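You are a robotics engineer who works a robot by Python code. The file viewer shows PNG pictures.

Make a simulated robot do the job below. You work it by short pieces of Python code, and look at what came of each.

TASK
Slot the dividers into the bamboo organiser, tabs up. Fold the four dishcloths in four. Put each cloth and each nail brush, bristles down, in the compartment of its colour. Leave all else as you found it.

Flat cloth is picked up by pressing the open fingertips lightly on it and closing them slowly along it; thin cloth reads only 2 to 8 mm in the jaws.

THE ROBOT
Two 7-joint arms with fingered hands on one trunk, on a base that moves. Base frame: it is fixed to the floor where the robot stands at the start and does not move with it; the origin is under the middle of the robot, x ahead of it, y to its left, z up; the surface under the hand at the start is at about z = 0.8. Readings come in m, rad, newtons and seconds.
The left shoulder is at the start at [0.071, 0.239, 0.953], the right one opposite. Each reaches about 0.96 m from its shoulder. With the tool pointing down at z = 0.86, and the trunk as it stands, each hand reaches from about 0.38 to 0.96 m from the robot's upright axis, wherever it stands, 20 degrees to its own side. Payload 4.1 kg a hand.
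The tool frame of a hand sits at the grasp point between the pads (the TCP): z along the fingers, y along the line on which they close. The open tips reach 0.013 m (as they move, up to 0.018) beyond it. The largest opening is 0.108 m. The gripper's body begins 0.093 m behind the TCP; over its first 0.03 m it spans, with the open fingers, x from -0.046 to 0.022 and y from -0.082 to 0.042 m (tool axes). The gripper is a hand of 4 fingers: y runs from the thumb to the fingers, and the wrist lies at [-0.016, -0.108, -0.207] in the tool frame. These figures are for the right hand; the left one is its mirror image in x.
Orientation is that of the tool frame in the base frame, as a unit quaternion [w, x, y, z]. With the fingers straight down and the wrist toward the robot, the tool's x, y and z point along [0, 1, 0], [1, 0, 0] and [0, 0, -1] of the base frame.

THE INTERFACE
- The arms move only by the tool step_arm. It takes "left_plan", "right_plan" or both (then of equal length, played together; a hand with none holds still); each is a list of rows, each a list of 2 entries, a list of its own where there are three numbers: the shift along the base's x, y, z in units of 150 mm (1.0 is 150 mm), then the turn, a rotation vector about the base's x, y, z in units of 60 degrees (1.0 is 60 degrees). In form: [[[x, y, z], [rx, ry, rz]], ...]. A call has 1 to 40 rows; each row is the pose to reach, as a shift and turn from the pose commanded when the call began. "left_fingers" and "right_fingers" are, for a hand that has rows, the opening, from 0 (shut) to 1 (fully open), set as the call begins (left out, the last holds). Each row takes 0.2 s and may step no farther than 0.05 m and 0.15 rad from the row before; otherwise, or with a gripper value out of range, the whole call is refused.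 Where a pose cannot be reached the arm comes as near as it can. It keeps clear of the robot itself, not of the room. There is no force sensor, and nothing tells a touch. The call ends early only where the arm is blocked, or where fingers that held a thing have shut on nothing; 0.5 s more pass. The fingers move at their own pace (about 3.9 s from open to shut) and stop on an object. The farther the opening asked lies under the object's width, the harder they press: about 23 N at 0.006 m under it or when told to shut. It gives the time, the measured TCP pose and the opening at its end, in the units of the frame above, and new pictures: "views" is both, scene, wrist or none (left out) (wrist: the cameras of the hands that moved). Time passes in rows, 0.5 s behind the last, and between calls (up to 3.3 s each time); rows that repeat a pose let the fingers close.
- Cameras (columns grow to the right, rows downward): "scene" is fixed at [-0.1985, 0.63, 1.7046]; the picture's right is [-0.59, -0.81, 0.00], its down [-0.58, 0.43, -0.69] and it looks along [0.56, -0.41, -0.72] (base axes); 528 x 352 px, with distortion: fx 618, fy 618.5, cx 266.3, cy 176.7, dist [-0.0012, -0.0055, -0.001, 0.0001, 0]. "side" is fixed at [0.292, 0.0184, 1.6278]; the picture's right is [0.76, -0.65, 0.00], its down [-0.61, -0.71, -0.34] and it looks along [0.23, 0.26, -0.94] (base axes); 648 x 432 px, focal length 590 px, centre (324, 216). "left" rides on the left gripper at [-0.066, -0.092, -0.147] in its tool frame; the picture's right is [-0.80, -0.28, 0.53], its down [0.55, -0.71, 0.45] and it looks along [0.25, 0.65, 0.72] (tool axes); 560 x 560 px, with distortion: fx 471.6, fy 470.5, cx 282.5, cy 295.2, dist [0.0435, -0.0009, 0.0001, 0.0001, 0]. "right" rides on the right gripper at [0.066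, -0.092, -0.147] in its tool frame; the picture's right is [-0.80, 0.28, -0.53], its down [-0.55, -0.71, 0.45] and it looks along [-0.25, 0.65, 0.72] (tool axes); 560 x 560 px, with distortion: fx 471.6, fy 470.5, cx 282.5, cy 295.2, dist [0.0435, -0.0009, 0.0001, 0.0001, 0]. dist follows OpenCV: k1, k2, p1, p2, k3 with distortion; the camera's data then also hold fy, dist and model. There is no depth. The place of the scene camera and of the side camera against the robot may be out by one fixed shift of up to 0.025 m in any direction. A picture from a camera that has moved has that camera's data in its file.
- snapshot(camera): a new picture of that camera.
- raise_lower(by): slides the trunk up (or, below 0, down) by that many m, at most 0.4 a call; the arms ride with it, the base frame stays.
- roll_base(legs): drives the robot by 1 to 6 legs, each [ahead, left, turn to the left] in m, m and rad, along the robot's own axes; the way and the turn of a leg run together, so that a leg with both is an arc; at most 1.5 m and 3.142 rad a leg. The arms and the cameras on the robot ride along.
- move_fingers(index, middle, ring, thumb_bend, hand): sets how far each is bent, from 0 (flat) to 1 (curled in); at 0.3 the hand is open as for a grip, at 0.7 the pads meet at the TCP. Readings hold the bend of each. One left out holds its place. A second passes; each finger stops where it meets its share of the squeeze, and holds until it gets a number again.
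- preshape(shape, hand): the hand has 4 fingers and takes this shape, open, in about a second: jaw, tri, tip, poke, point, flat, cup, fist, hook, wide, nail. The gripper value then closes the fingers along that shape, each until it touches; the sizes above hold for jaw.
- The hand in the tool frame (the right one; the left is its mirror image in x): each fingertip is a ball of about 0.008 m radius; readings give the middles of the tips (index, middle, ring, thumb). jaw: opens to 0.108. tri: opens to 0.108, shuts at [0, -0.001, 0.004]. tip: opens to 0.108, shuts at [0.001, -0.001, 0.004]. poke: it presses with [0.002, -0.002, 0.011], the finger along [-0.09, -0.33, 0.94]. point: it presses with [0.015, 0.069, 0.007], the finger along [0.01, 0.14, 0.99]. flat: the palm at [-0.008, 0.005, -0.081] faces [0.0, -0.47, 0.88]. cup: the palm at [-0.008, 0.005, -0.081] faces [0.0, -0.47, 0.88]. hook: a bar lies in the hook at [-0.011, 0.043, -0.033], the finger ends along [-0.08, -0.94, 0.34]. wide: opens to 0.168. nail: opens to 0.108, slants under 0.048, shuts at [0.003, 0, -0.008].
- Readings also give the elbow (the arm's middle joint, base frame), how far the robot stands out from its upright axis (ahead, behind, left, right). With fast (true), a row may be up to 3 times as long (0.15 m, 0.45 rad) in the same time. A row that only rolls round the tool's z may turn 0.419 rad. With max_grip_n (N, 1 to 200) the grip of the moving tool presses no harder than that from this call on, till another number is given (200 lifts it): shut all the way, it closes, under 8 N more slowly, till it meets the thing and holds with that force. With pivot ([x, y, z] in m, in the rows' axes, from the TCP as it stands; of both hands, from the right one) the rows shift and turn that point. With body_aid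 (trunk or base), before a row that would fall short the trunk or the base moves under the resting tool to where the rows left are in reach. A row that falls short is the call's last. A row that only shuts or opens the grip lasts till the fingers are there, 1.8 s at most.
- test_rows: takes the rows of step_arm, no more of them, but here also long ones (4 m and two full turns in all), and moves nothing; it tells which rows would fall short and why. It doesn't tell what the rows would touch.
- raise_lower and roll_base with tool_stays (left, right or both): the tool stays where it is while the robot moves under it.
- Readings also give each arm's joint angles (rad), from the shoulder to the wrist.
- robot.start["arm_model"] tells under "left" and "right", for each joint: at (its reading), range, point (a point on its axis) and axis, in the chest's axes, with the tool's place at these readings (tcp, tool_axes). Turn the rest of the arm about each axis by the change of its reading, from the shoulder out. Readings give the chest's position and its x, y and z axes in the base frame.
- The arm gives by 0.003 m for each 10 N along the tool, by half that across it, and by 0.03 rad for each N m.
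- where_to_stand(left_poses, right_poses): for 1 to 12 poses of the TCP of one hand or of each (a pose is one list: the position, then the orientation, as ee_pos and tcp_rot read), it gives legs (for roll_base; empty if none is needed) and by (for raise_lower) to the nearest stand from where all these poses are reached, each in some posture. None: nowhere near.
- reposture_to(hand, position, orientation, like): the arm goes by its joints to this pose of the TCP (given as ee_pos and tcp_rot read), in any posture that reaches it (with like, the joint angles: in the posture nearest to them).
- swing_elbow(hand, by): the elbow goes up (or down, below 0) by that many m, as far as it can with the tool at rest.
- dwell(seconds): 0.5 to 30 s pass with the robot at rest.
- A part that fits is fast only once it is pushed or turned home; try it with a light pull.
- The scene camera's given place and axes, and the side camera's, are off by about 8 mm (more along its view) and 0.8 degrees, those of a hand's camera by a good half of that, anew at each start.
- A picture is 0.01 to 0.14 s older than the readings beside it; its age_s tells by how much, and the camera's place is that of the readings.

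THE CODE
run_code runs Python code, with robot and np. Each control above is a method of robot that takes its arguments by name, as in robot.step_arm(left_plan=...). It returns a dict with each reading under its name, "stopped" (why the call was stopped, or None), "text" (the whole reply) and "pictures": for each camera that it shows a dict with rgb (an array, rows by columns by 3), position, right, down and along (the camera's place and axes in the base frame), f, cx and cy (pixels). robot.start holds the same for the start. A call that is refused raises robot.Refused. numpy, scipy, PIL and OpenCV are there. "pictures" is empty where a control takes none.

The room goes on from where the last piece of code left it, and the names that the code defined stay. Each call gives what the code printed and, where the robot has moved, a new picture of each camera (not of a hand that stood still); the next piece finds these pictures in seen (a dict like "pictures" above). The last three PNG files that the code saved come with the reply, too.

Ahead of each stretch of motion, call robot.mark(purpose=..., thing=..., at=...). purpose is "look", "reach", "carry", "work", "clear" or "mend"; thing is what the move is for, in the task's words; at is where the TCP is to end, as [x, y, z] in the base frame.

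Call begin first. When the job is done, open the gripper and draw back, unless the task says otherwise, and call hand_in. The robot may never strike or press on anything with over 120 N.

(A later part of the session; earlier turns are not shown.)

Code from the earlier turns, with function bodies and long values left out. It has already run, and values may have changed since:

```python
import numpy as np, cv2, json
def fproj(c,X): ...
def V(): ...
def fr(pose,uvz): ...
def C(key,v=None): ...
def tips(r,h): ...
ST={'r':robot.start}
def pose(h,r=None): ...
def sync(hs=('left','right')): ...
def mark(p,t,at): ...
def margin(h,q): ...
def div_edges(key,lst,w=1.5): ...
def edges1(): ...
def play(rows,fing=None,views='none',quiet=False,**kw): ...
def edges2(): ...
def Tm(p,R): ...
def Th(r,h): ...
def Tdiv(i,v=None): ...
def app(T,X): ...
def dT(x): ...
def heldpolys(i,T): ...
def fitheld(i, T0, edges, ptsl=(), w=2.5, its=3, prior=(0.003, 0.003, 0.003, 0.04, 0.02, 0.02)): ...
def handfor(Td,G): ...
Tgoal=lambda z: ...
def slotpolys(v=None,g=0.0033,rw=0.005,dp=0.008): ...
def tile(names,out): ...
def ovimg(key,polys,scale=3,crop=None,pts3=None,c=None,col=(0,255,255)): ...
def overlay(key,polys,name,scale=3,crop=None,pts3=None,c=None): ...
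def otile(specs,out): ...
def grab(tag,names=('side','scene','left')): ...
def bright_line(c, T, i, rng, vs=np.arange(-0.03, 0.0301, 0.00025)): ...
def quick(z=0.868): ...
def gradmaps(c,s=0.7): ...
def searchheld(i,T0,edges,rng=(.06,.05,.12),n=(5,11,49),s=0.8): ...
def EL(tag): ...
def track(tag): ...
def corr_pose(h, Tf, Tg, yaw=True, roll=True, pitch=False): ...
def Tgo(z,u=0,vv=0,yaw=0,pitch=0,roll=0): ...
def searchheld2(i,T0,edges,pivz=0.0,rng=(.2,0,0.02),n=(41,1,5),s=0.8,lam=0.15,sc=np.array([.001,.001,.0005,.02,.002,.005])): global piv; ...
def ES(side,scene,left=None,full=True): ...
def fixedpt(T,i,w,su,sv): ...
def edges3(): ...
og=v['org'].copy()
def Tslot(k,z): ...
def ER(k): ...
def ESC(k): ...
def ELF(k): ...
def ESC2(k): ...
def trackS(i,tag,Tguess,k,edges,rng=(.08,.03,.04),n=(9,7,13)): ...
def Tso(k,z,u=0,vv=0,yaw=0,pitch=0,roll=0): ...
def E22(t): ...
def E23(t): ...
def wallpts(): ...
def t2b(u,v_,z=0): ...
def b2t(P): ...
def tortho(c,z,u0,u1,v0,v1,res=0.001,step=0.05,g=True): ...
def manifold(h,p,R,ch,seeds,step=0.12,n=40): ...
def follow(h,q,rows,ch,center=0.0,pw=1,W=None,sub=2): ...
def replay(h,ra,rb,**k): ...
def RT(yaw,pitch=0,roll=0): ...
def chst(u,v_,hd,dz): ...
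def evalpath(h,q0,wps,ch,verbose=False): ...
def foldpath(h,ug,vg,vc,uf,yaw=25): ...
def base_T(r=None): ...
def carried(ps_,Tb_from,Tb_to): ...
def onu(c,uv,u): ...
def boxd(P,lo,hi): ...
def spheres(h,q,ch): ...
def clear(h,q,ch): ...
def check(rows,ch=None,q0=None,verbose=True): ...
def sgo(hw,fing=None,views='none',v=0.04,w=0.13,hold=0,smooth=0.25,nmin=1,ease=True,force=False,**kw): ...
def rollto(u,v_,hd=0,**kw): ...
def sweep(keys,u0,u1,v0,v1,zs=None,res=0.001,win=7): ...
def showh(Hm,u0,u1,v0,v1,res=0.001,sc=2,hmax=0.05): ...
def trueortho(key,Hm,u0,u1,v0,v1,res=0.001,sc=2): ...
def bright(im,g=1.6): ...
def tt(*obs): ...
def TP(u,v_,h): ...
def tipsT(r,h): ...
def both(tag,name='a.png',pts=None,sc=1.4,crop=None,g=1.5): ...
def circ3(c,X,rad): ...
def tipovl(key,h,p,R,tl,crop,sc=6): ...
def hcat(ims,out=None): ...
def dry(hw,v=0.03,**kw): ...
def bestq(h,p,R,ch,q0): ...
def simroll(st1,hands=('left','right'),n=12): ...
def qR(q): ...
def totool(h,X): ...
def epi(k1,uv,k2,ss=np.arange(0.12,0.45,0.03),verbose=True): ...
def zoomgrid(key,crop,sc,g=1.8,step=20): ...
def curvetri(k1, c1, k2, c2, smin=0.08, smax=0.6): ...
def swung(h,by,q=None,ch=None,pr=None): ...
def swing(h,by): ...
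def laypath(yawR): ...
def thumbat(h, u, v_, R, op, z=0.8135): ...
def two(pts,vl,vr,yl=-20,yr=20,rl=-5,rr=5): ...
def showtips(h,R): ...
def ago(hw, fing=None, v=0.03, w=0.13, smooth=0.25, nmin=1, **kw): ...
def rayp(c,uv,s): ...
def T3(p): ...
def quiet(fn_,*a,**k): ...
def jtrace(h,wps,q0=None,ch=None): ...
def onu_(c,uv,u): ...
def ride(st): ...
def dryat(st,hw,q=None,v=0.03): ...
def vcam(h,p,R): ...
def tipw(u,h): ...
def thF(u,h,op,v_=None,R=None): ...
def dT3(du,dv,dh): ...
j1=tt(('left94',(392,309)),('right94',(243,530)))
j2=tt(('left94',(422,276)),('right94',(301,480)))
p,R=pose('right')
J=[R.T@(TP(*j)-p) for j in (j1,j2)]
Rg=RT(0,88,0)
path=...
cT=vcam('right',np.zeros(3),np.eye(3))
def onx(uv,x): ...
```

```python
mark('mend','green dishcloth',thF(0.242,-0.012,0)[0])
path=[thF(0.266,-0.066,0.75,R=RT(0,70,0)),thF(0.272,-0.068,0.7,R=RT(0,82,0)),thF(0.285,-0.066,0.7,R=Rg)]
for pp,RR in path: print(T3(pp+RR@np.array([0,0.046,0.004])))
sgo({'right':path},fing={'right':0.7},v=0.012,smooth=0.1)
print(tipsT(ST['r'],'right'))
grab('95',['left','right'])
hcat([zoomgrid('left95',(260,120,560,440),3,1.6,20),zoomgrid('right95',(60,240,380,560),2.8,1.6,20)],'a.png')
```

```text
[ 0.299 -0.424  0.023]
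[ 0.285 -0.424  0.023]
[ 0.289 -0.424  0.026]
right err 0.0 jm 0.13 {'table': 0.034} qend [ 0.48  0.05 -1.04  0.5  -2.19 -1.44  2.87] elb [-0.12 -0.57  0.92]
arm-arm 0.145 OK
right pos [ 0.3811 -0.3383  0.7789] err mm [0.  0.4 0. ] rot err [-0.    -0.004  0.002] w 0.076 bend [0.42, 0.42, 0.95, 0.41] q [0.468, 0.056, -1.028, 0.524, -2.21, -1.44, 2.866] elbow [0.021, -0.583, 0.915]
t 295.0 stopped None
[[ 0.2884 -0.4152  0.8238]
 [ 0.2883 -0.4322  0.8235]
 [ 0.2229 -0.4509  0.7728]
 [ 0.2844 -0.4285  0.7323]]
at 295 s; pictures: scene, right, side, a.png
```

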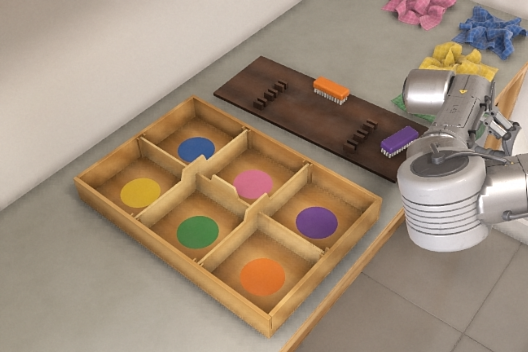

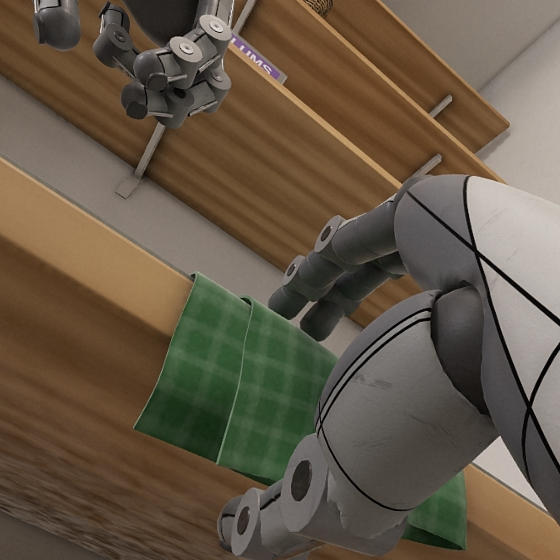

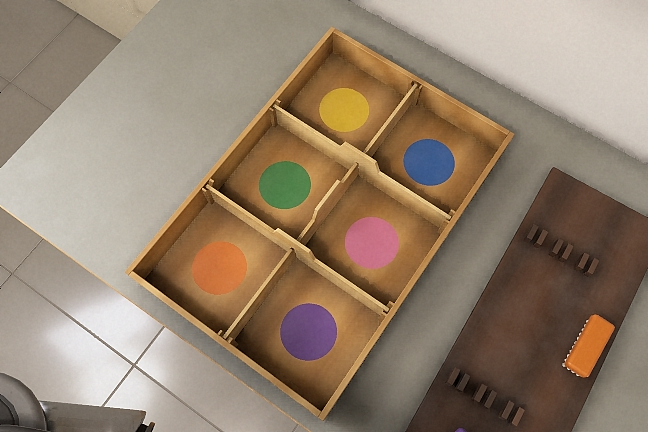

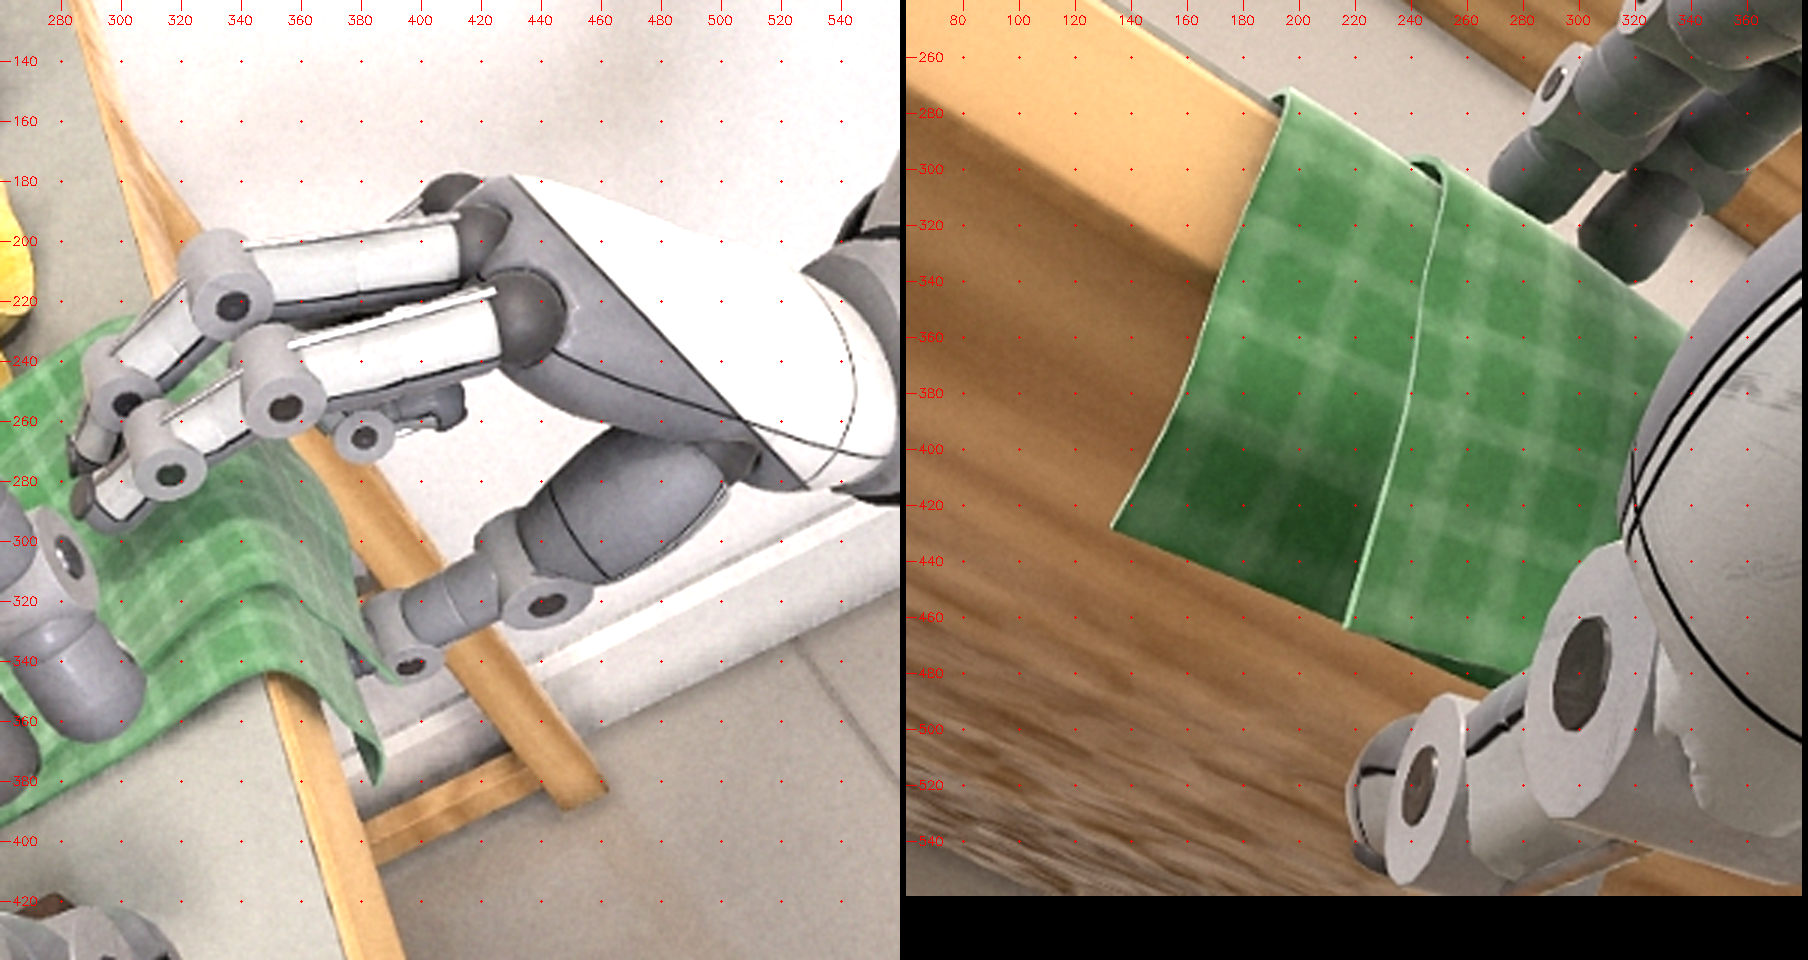

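```python
Dp=tt(('left95',(385,381)),('right95',(133,428)))
Cp=tt(('left95',(394,348)),('right95',(216,464)))
print([onu_(C('right95'),(268,489),u_) for u_ in (0.266,0.27,0.274)],[onu_(C('right95'),(280,481),u_) for u_ in (0.256,0.26,0.265)])
print(onu_(C('right95'),(466,549),0.25),onu_(C('right95'),(466,549),0.26))
```

```text
[ 0.2775 -0.3798 -0.0588] [array([0.2, 0.9]), array([ 2.1, -0.3])]
[ 0.2638 -0.4044 -0.061 ] [array([0. , 0.4]), array([ 0.9, -0.2])]
[array([ 0.266 , -0.4241, -0.0594]), array([ 0.27 , -0.426, -0.058]), array([ 0.274 , -0.4279, -0.0567])] [array([ 0.256 , -0.4222, -0.059 ]), array([ 0.26  , -0.4242, -0.0575]), array([ 0.265 , -0.4267, -0.0557])]
[ 0.25   -0.4925 -0.0498] [ 0.26   -0.5035 -0.0452]
at 295 s; pictures: none, as the robot has not moved
```

```python
mark('reach','green dishcloth',TP(0.24,-0.436,-0.01))
path=[thF(0.287,-0.0645,0.7,-0.434,Rg),thF(0.283,-0.062,0.7,-0.436,Rg),thF(0.274,-0.059,0.7,-0.436,Rg),thF(0.262,-0.053,0.7,-0.436,Rg),thF(0.251,-0.043,0.7,-0.436,RT(0,86,0)),thF(0.243,-0.030,0.7,-0.436,RT(0,84,0))]
sgo({'right':path},v=0.008,smooth=0.1)
print(tipsT(ST['r'],'right'))
grab('96',['left','right'])
hcat([zoomgrid('left96',(260,120,560,440),3,1.6,20),zoomgrid('right96',(60,240,380,560),2.8,1.6,20)],'a.png')
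```

```text
right err 0.0 jm 0.13 {'table': 0.038} qend [ 0.37  0.27 -1.12  1.01 -2.06 -1.27  2.61] elb [-0.18 -0.64  0.91]
arm-arm 0.18 OK
right pos [ 0.3456 -0.3559  0.8154] err mm [0.  0.3 0.5] rot err [ 0.     0.001 -0.002] w 0.076 bend [0.42, 0.42, 0.95, 0.41] q [0.326, 0.253, -1.031, 1.03, -2.15, -1.222, 2.63] elbow [-0.024, -0.664, 0.9]
t 297.4 stopped None
[[ 0.253  -0.4233  0.8598]
 [ 0.2528 -0.4403  0.8595]
 [ 0.1838 -0.4587  0.8138]
 [ 0.2421 -0.4365  0.7689]]
at 297 s; pictures: scene, right, side, a.png
```

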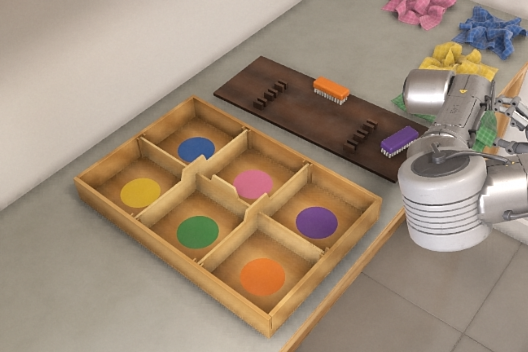

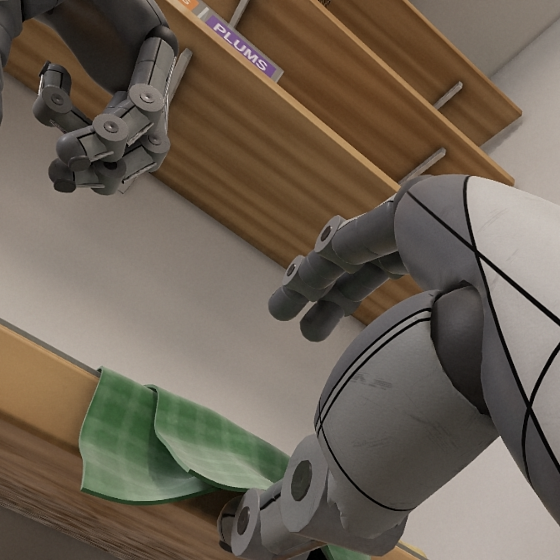

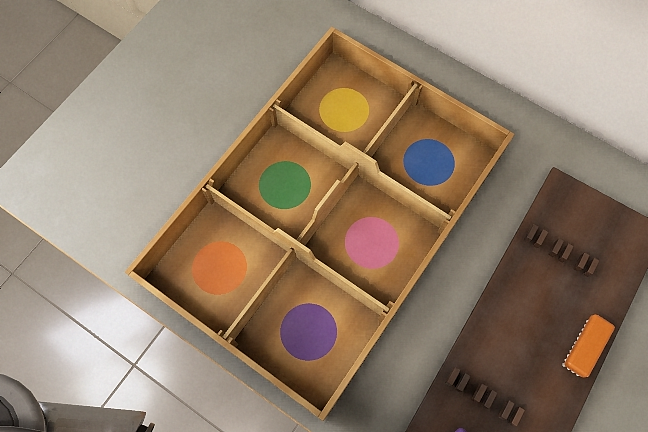

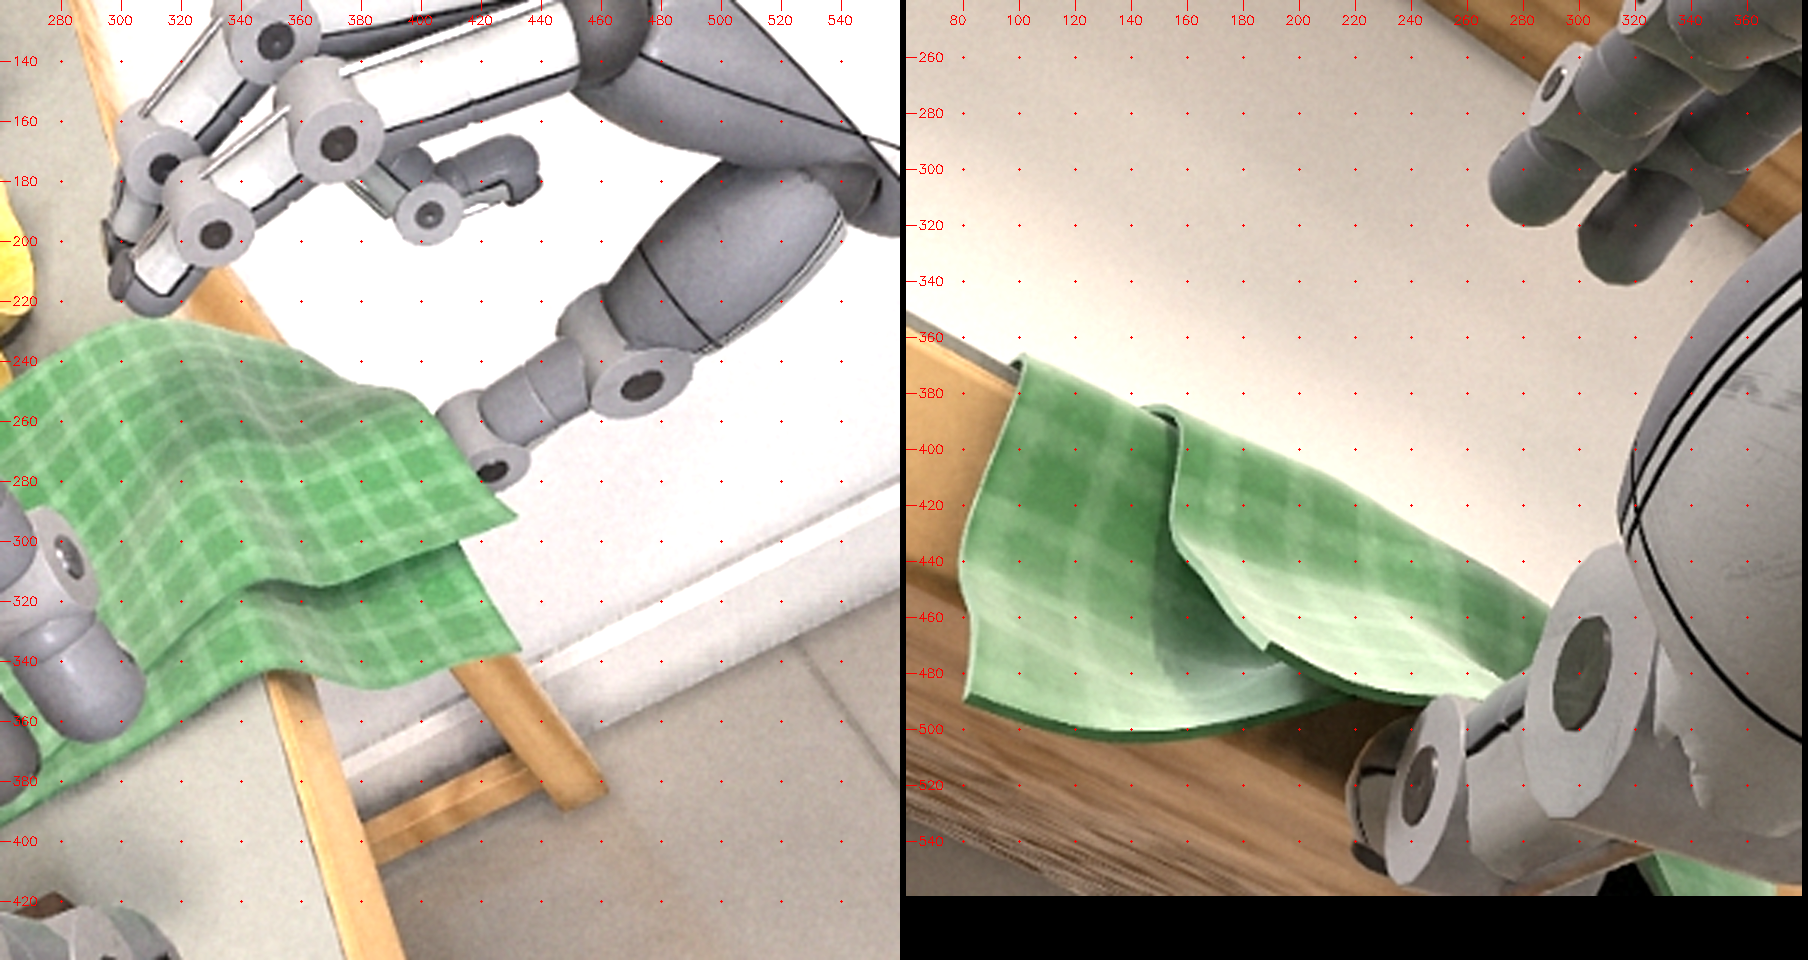

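```python
pe,Re=thF(0.238,-0.012,0.0,-0.434,RT(0,80,0))
sgo({'right':[(pe,Re)]},fing={'right':0.0},nmin=14,ease=False,hold=2,max_grip_n=10)
print(ST['r']['right_fingertips'])
grab('97',['left','right'])
hcat([zoomgrid('left97',(260,120,560,440),3,1.6,20),zoomgrid('right97',(60,240,380,560),2.8,1.6,20)],'a.png')
```

```text
right err 0.0 jm 0.37 {'table': 0.081} qend [ 0.34  0.28 -1.12  1.03 -2.04 -1.22  2.6 ] elb [-0.19 -0.64  0.9 ]
arm-arm 0.181 OK
right pos [ 0.3374 -0.3601  0.7953] err mm [-0.6  0.2 -0.2] rot err [-0.001 -0.    -0.003] w 0.0 bend [0.7, 0.71, 0.96, 0.7] q [0.298, 0.267, -1.04, 1.049, -2.121, -1.178, 2.615] elbow [-0.035, -0.67, 0.897]
t 301.1 stopped None
[[0.0099, 0.0023, 0.0035], [-0.0088, 0.002, 0.0057], [-0.0271, -0.0085, -0.0606], [0.0009, -0.0125, 0.0045]]
at 301 s; pictures: scene, right, side, a.png
```

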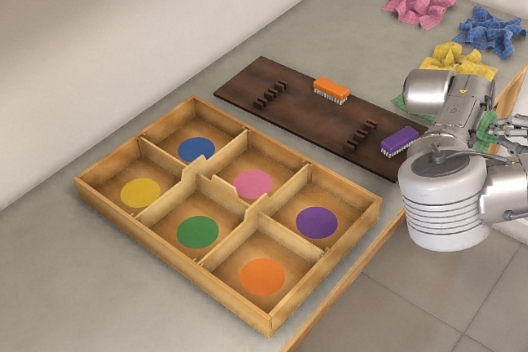

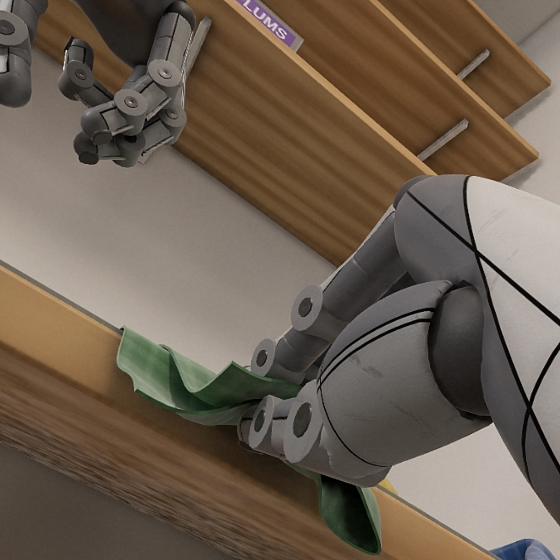

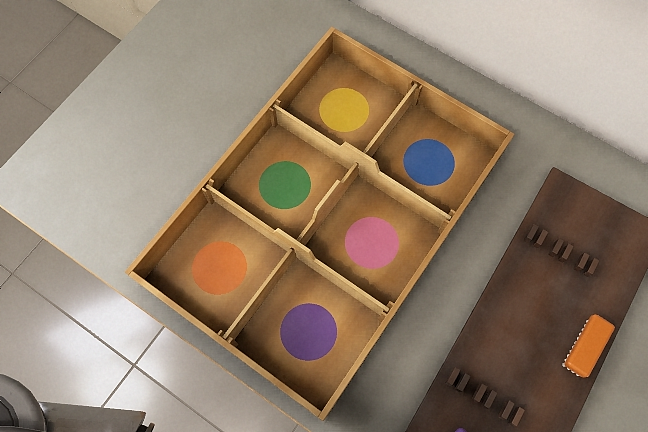

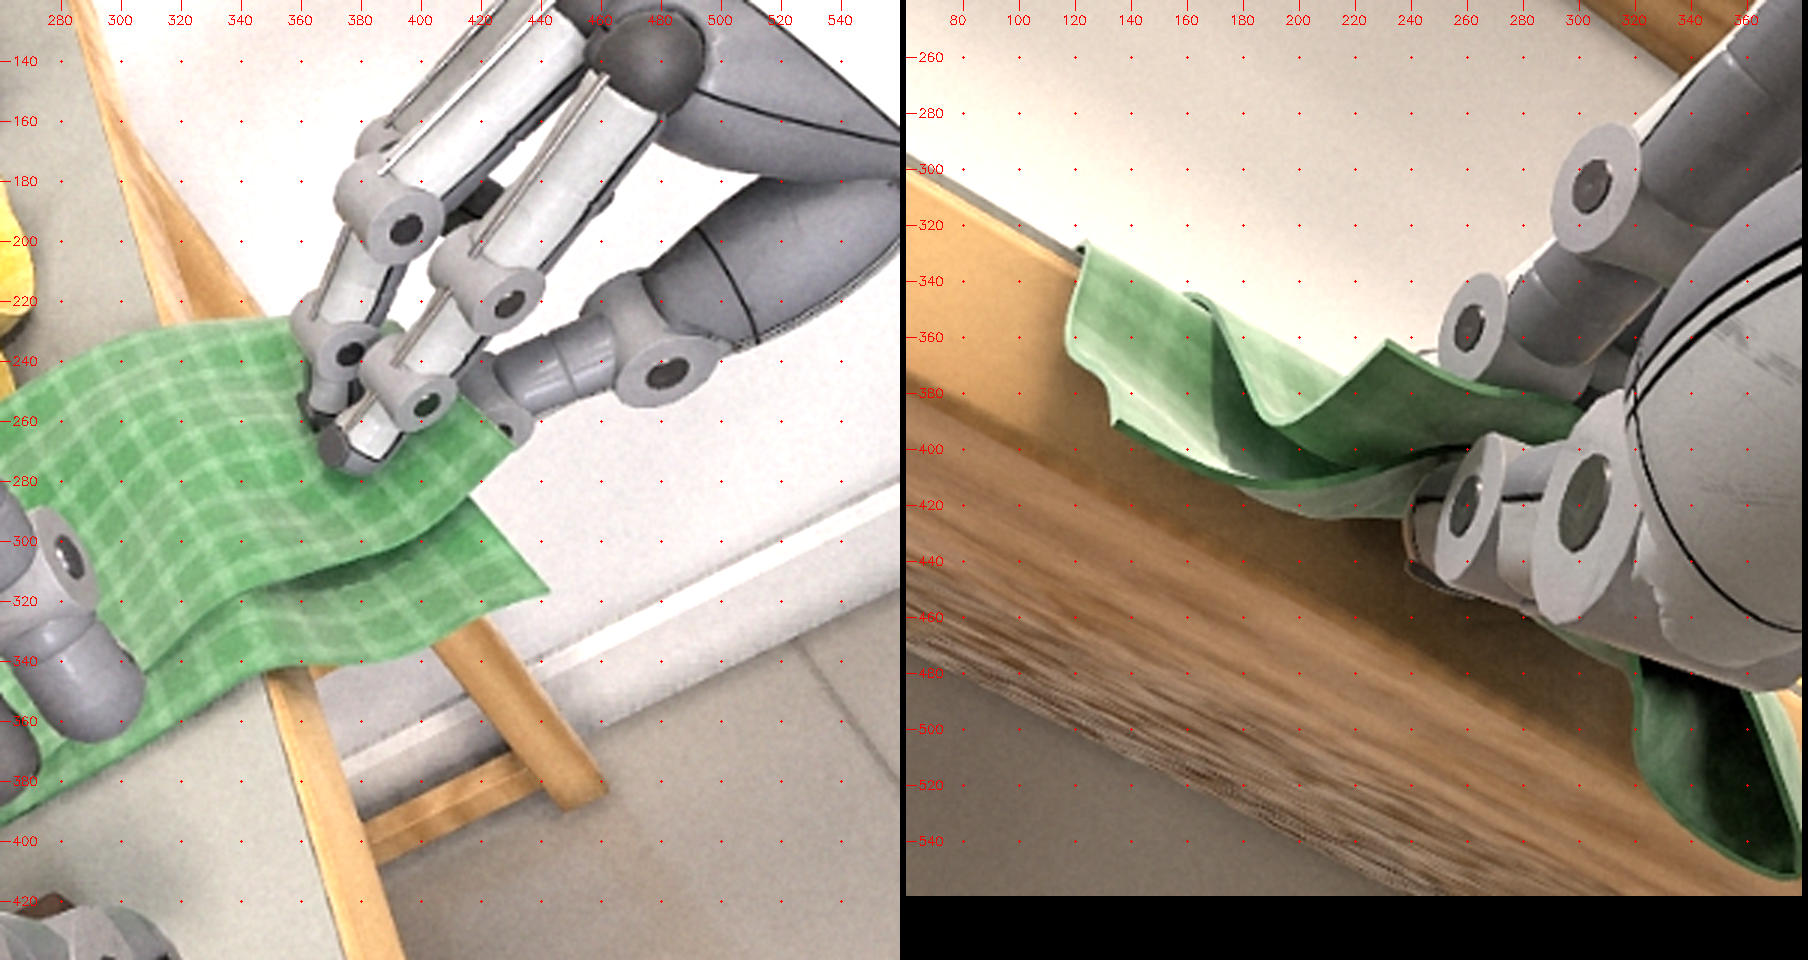

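```python
mark('carry','green dishcloth',TP(0.38,-0.43,0.33))
hw={'right':[(TP(0.25,-0.434,0.06),RT(0,66,0)),(TP(0.30,-0.434,0.16),RT(-3,48,0)),(TP(0.355,-0.432,0.255),RT(-10,35,0)),(TP(0.38,-0.43,0.33),RT(-15,28,0))],
    'left':[(TP(0.29,-0.25,0.12),RT(-88,12,0)),(TP(0.32,-0.22,0.15),RT(-92,14,0)),(TP(0.34,-0.21,0.165),RT(-96,16,0)),(TP(0.35,-0.205,0.17),RT(-100,18,0))]}
ok,_=dry(hw)
if ok:
    sgo(hw,v=0.025)
    grab('98',['left','right','scene'])
    hcat([C('left98')['rgb'],C('right98')['rgb'],C('scene98')['rgb']],'a.png')
```

```text
right err 0.0 jm 0.28 {'table': 0.084} qend [ 0.85 -0.12 -0.51  1.68 -0.38 -1.55  0.68] elb [-0.   -0.52  1.01]
left err 0.0 jm 0.51 {'rack': 0.087} qend [ 0.86  1.15 -0.84  1.62  2.22 -1.03 -1.14] elb [0.12 0.15 1.19]
arm-arm 0.153 OK
right err 0.0 jm 0.3 {'table': 0.084} qend [ 0.86 -0.1  -0.53  1.69 -0.37 -1.56  0.7 ] elb [-0.   -0.52  1.02]
left err 0.0 jm 0.51 {'rack': 0.085} qend [ 0.86  1.15 -0.83  1.62  2.22 -1.04 -1.14] elb [0.12 0.15 1.19]
arm-arm 0.152 OK
right pos [ 0.4762 -0.3197  1.1286] err mm [-0.2  0.3 -0.4] rot err [-0.004 -0.001  0.005] w 0.0 bend [0.7, 0.71, 1.0, 0.7] q [1.023, 0.22, -0.846, 1.782, -0.066, -1.651, 1.091] elbow [0.186, -0.603, 1.075]
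left pos [ 0.3904 -0.1097  0.9693] err mm [-0.1  0.2  0.3] rot err [ 0.001 -0.005  0.003] w 0.0218 bend [0.62, 0.61, 0.95, 0.62] q [0.867, 1.169, -0.857, 1.644, 2.229, -1.007, -1.14] elbow [0.074, 0.184, 1.193]
t 305.5 stopped None
at 306 s; pictures: scene, right, left, side, a.png
```

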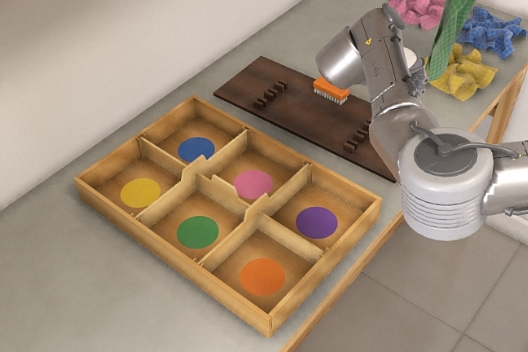

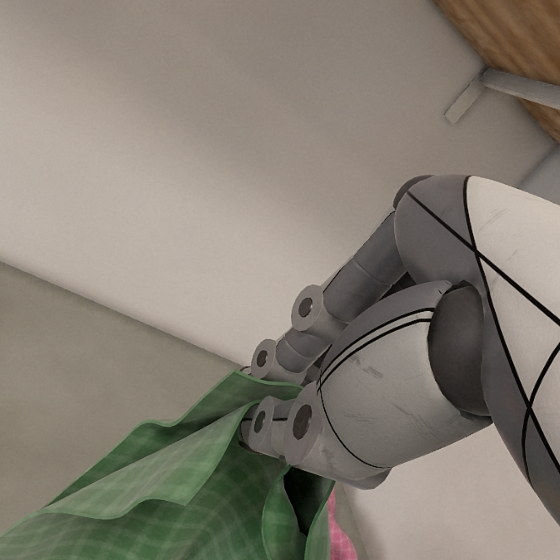

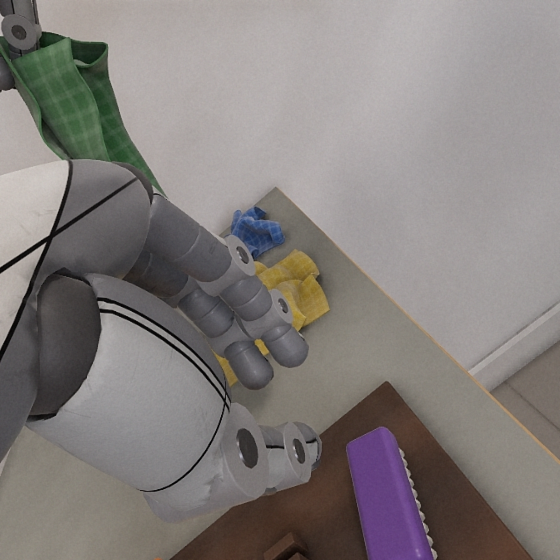

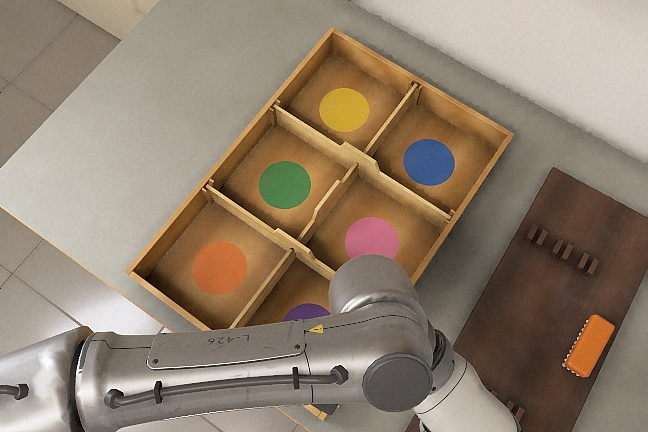

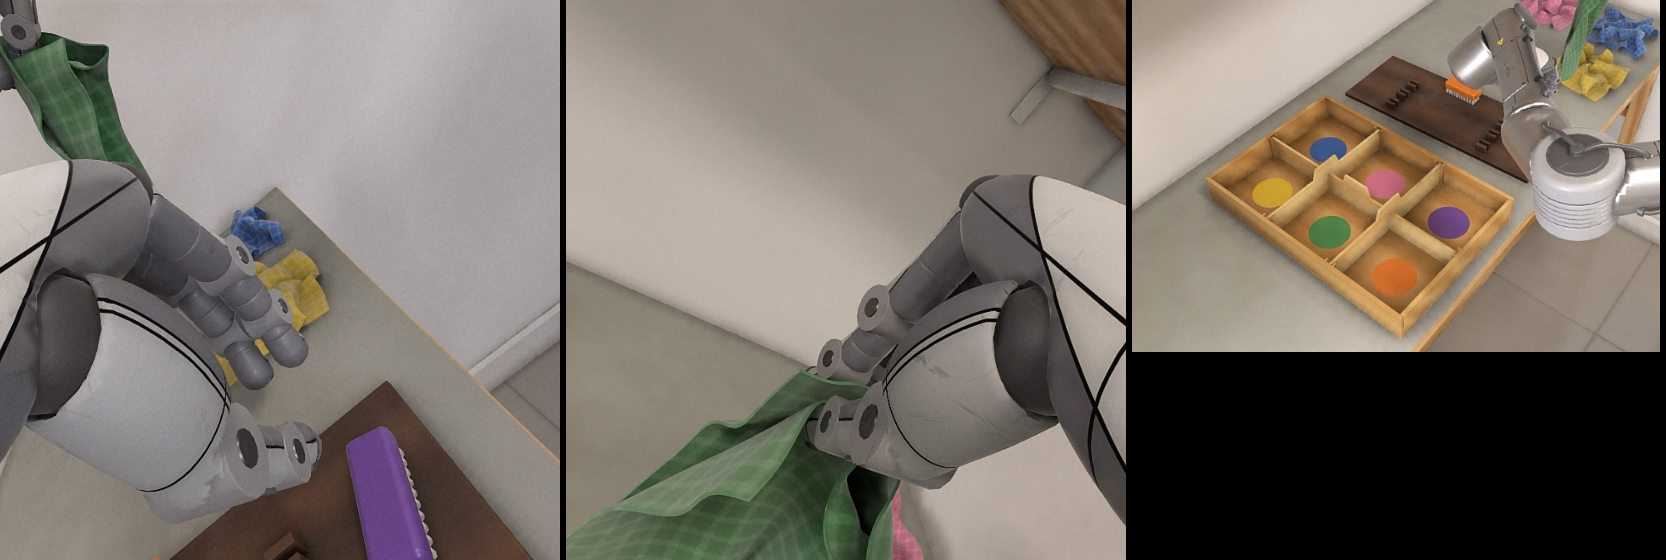

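```python
GC={k:np.array(b2t(np.array(fr(og,[i*0.16,j*0.08,0.8048]))))[:2] for k,(i,j) in dict(yellow=(1,1),blue=(1,-1),green=(0,1),pink=(0,-1),orange=(-1,1),purple=(-1,-1)).items()}
print({k:np.round(v_,4) for k,v_ in GC.items()})
mark('carry','green dishcloth',TP(0.585,0.186,0.33))
rollto(-0.125,0.14,0); sync()
print(T3(pose('left')[0]),T3(pose('right')[0]))
grab('99',['left','right','scene','side'])
hcat([zoomgrid('scene99',(60,0,400,300),2.5,1.2,20),zoomgrid('side99',(130,0,480,330),2.3,1.2,20)],'a.png')
```

```text
{'yellow': array([[0.7042, 0.1834, 0.8048]]), 'blue': array([[0.7019, 0.0234, 0.8048]]), 'green': array([[0.5443, 0.1857, 0.8048]]), 'pink': array([[0.542 , 0.0257, 0.8048]]), 'orange': array([[0.3843, 0.188 , 0.8048]]), 'purple': array([[0.382 , 0.028 , 0.8048]])}
base [-0.1251  0.1496  0.    ] 0.7703989628192044 None [0.74, 0.29, 0.63, 0.32] L [0.4935 0.4115 0.9695] R [0.5841 0.204  1.129 ]
[0.493 0.412 0.17 ] [0.584 0.204 0.33 ]
at 310 s; pictures: scene, right, left, side, a.png
```

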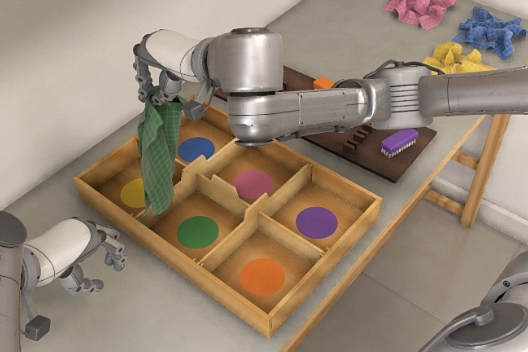

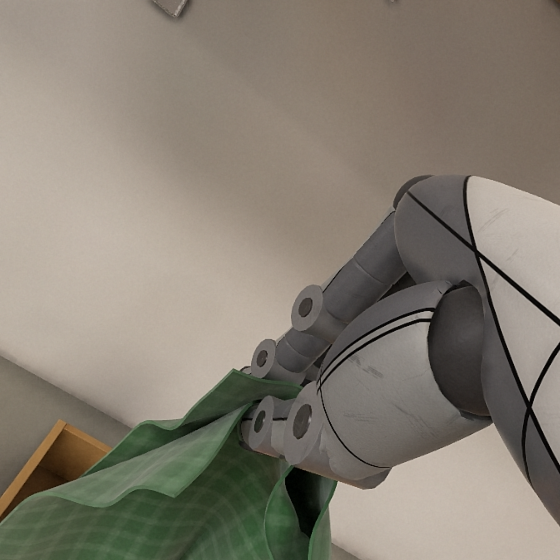

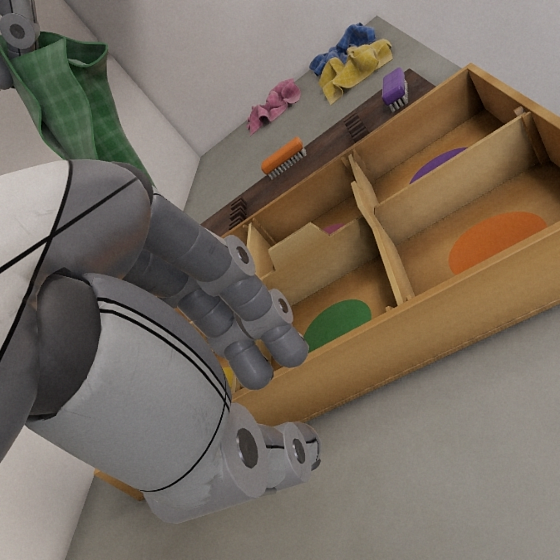

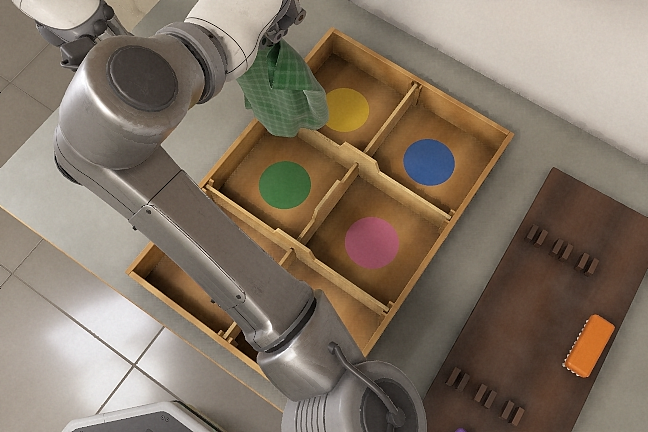

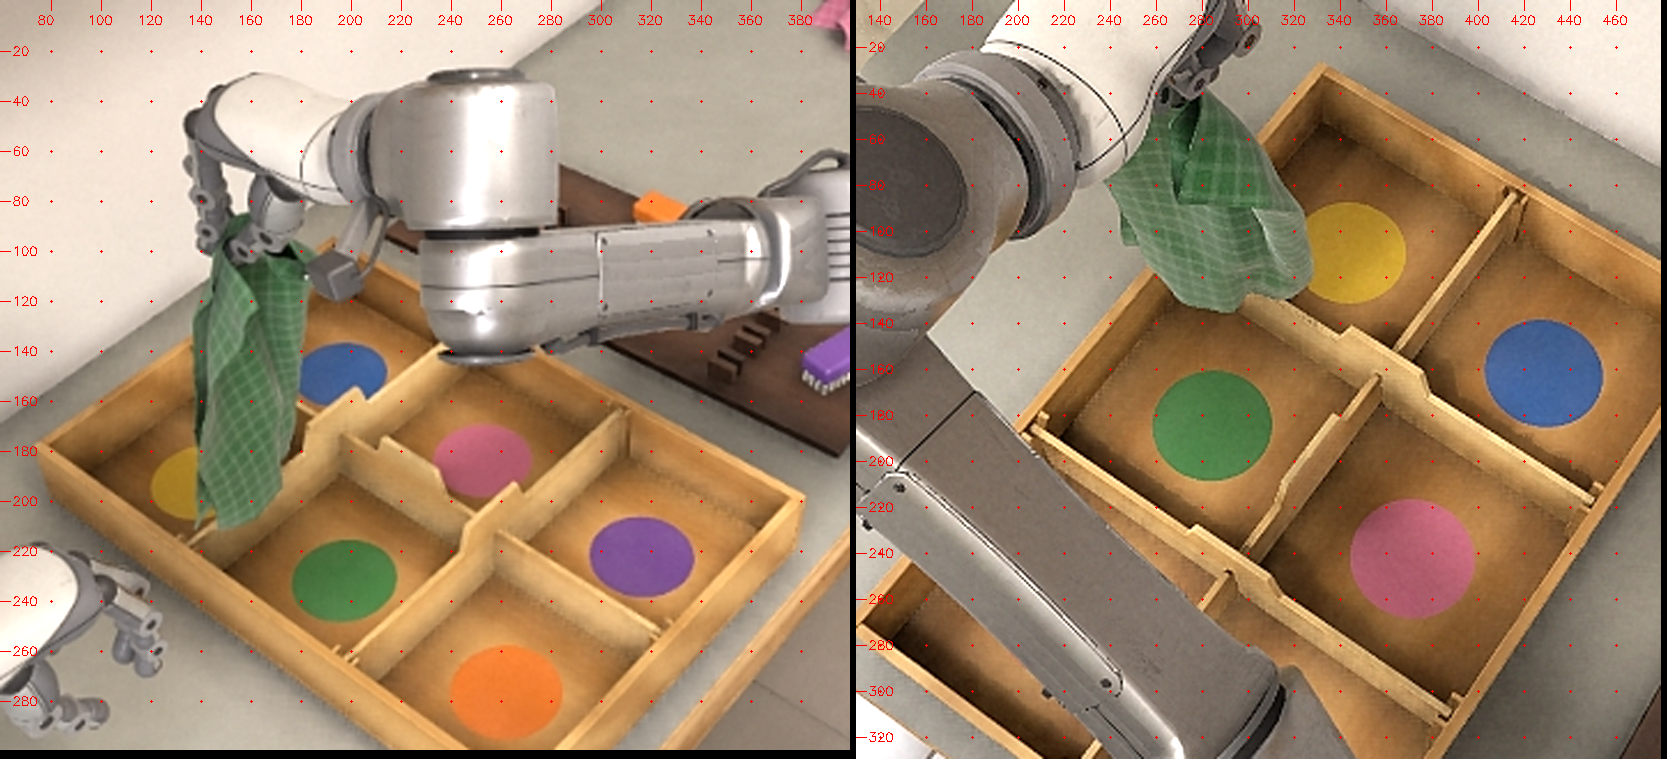

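```python
GC={k:np.ravel(v_)[:2] for k,v_ in GC.items()}
P=np.array([TP(0.62,0.26,0.006),TP(0.62,0.11,0.006),TP(0.467,0.11,0.006),TP(0.467,0.26,0.06),TP(0.6,0.186,0.25)])
for nm,(p,R) in {'a':(TP(0.60,0.36,0.17),RT(-85,5,0)),'b':(TP(0.62,0.34,0.17),RT(-85,0,0)),'c':(TP(0.64,0.36,0.18),RT(-90,0,0))}.items():
    c=vcam('left',p,R); print(nm,T3(c['position']),np.round(fproj(c,P)).tolist())
hw={'right':[(TP(0.595,0.192,0.30),RT(0,18,0)),(TP(0.598,0.188,0.262),RT(0,8,0))],'left':[(TP(0.56,0.385,0.17),RT(-85,10,0)),(TP(0.62,0.35,0.17),RT(-85,0,0))]}
dry(hw)
```

```text
a [0.526 0.455 0.306] [[355.0, 372.0], [313.0, 247.0], [460.0, 156.0], [541.0, 221.0], [135.0, 46.0]]
b [0.547 0.423 0.315] [[375.0, 364.0], [320.0, 228.0], [478.0, 130.0], [585.0, 207.0], [144.0, 12.0]]
c [0.575 0.449 0.325] [[383.0, 338.0], [318.0, 220.0], [459.0, 119.0], [569.0, 170.0], [164.0, 6.0]]
right err 0.0 jm 0.31 {'shelf': 0.075} qend [ 1.03  0.18 -0.74  1.6   0.22 -1.7   1.02] elb [ 0.3  -0.07  1.08]
left err 0.0 jm 0.65 {} qend [ 1.23  0.77 -1.05  1.14  1.93 -1.21 -1.02] elb [0.3  0.56 1.21]
arm-arm 0.12 OK
at 310 s; pictures: none, as the robot has not moved
```

```python
hw={'right':[(TP(0.592,0.192,0.30),RT(0,18,0)),(TP(0.594,0.188,0.262),RT(0,8,0))],'left':[(TP(0.56,0.385,0.17),RT(-85,10,0)),(TP(0.61,0.36,0.17),RT(-85,3,0))]}
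sgo(hw,v=0.02,hold=2)
grab('100',['left','right','scene','side'])
hcat([zoomgrid('scene100',(100,60,280,300),3.5,1.2,20),zoomgrid('side100',(190,20,380,260),3.5,1.2,20),zoomgrid('left100',(100,0,560,460),1.3,1.5,40)],'a.png')
```

```text
right err 0.0 jm 0.3 {'shelf': 0.076} qend [ 1.03  0.18 -0.75  1.61  0.21 -1.71  1.02] elb [ 0.3  -0.07  1.08]
left err 0.0 jm 0.65 {} qend [ 1.18  0.82 -1.02  1.18  1.97 -1.2  -1.04] elb [0.29 0.58 1.2 ]
arm-arm 0.132 OK
right pos [0.5272 0.3316 1.0605] err mm [ 0.  -0.4 -0.5] rot err [-0.002  0.001 -0.003] w 0.0 bend [0.7, 0.71, 1.0, 0.7] q [1.047, 0.222, -0.787, 1.639, 0.257, -1.71, 1.072] elbow [0.317, -0.005, 1.085]
left pos [0.4991 0.5026 0.9687] err mm [-0.1  0.1 -0.3] rot err [-0.002 -0.001  0.001] w 0.0218 bend [0.62, 0.61, 0.95, 0.62] q [1.18, 0.831, -1.014, 1.216, 1.962, -1.189, -1.026] elbow [0.127, 0.637, 1.206]
t 314.7 stopped None
at 315 s; pictures: scene, right, left, side, a.png
```

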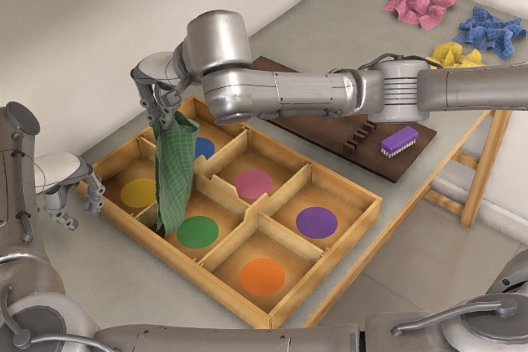

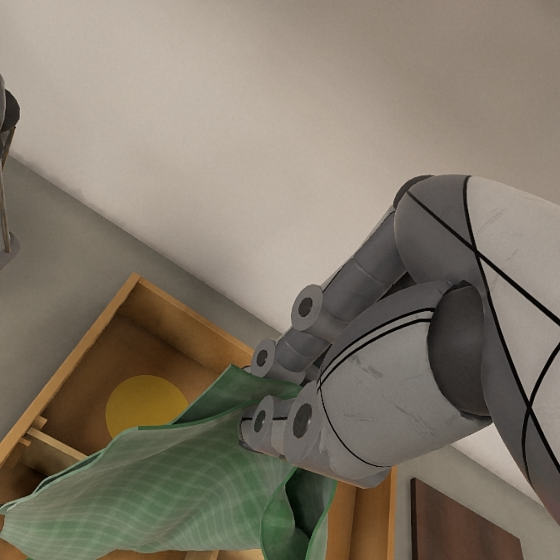

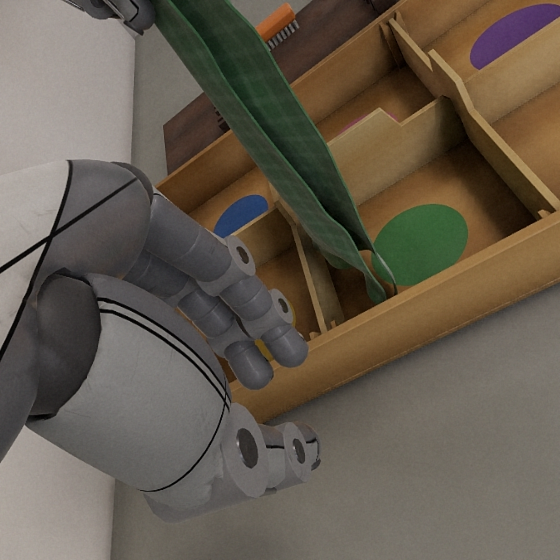

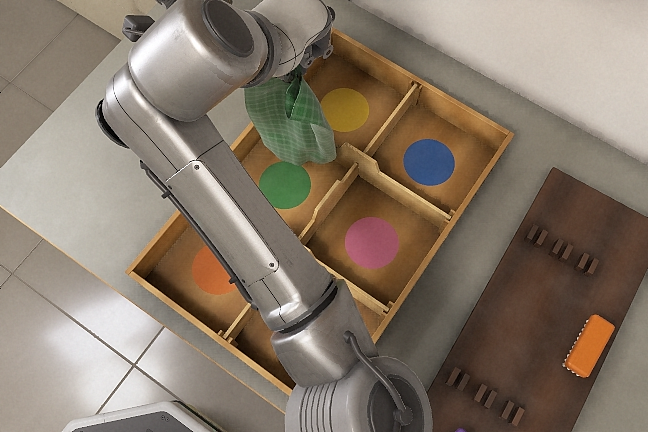

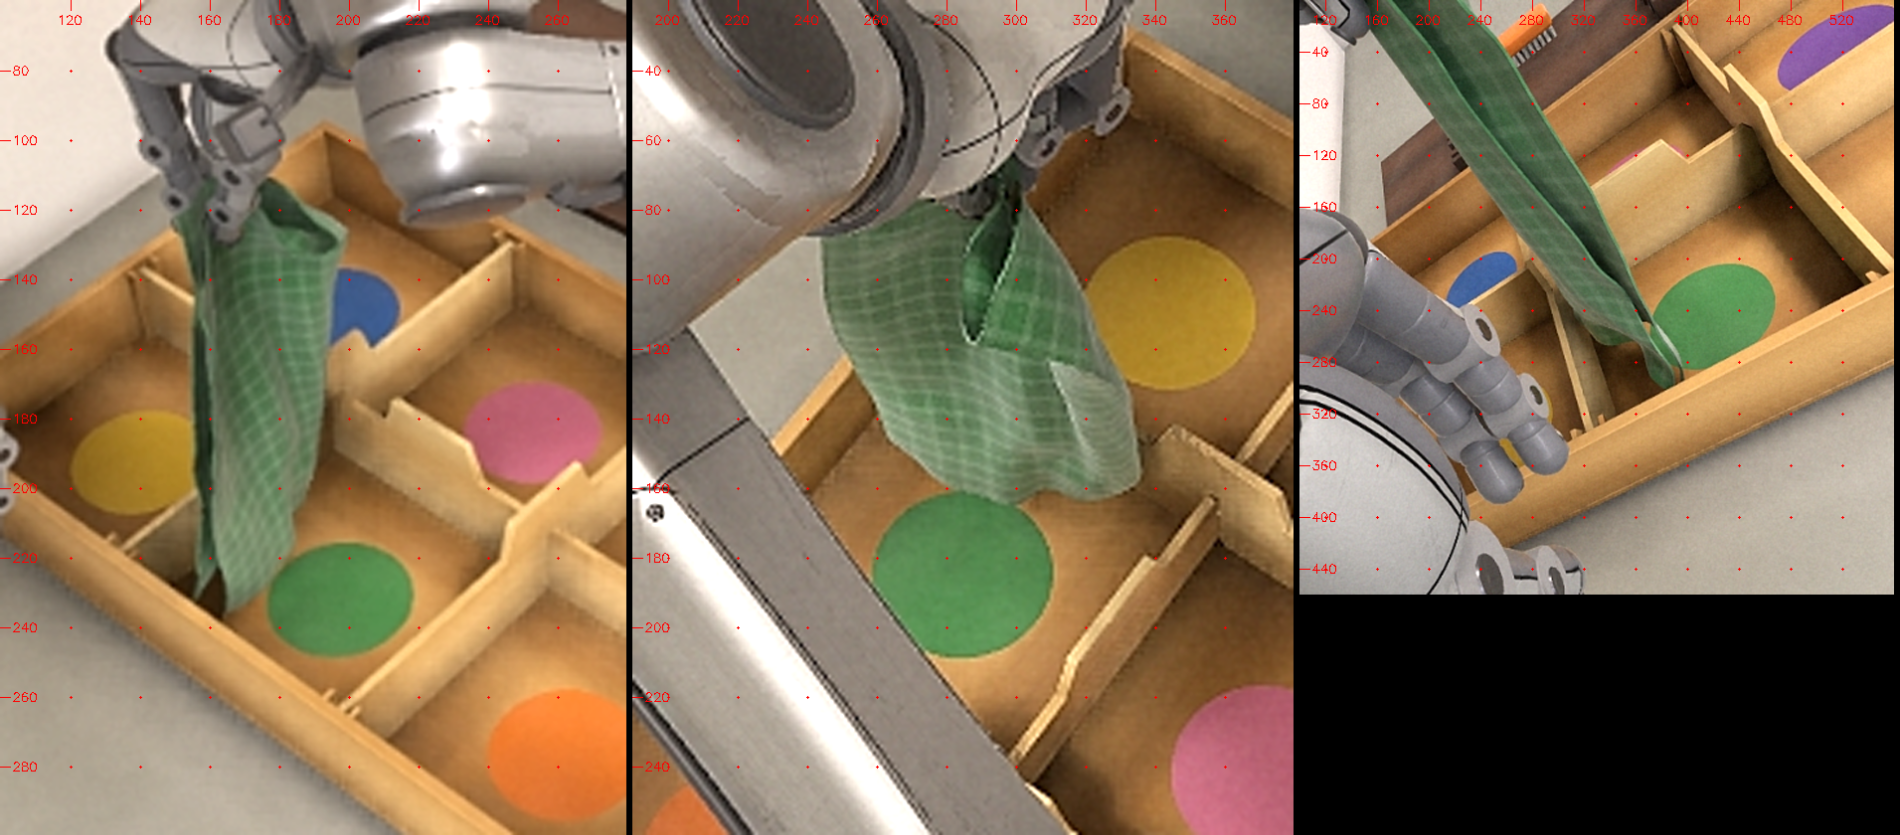

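```python
print('A',tt(('scene100',(164.5,236)),('side100',(264,145))))
print('F\'',tt(('scene100',(184,213)),('side100',(335,158))))
print('Ftop',tt(('scene100',(198,128)),('side100',(287,118))))
print('mid',tt(('scene100',(176,227)),('side100',(298,164))))
hcat([zoomgrid('left100',(300,220,420,320),7,2.0,10),zoomgrid('right100',(0,440,160,560),6,2.0,10)],'a.png')
```

```text
[0.5716 0.2423 0.0278] [array([-0.5, -0.3]), array([-0.1,  0.7])]
A [0.5716 0.2423 0.0278]
[ 0.6288  0.1511 -0.0268] [array([-3.9, -2.2]), array([-1.3,  5.4])]
F' [ 0.6288  0.1511 -0.0268]
[0.5363 0.1576 0.2508] [array([-0.1, -0.1]), array([-0. ,  0.2])]
Ftop [0.5363 0.1576 0.2508]
[ 0.592   0.1942 -0.0105] [array([1.1, 0.6]), array([ 0.3, -1.5])]
mid [ 0.592   0.1942 -0.0105]
at 315 s; pictures: a.png
```

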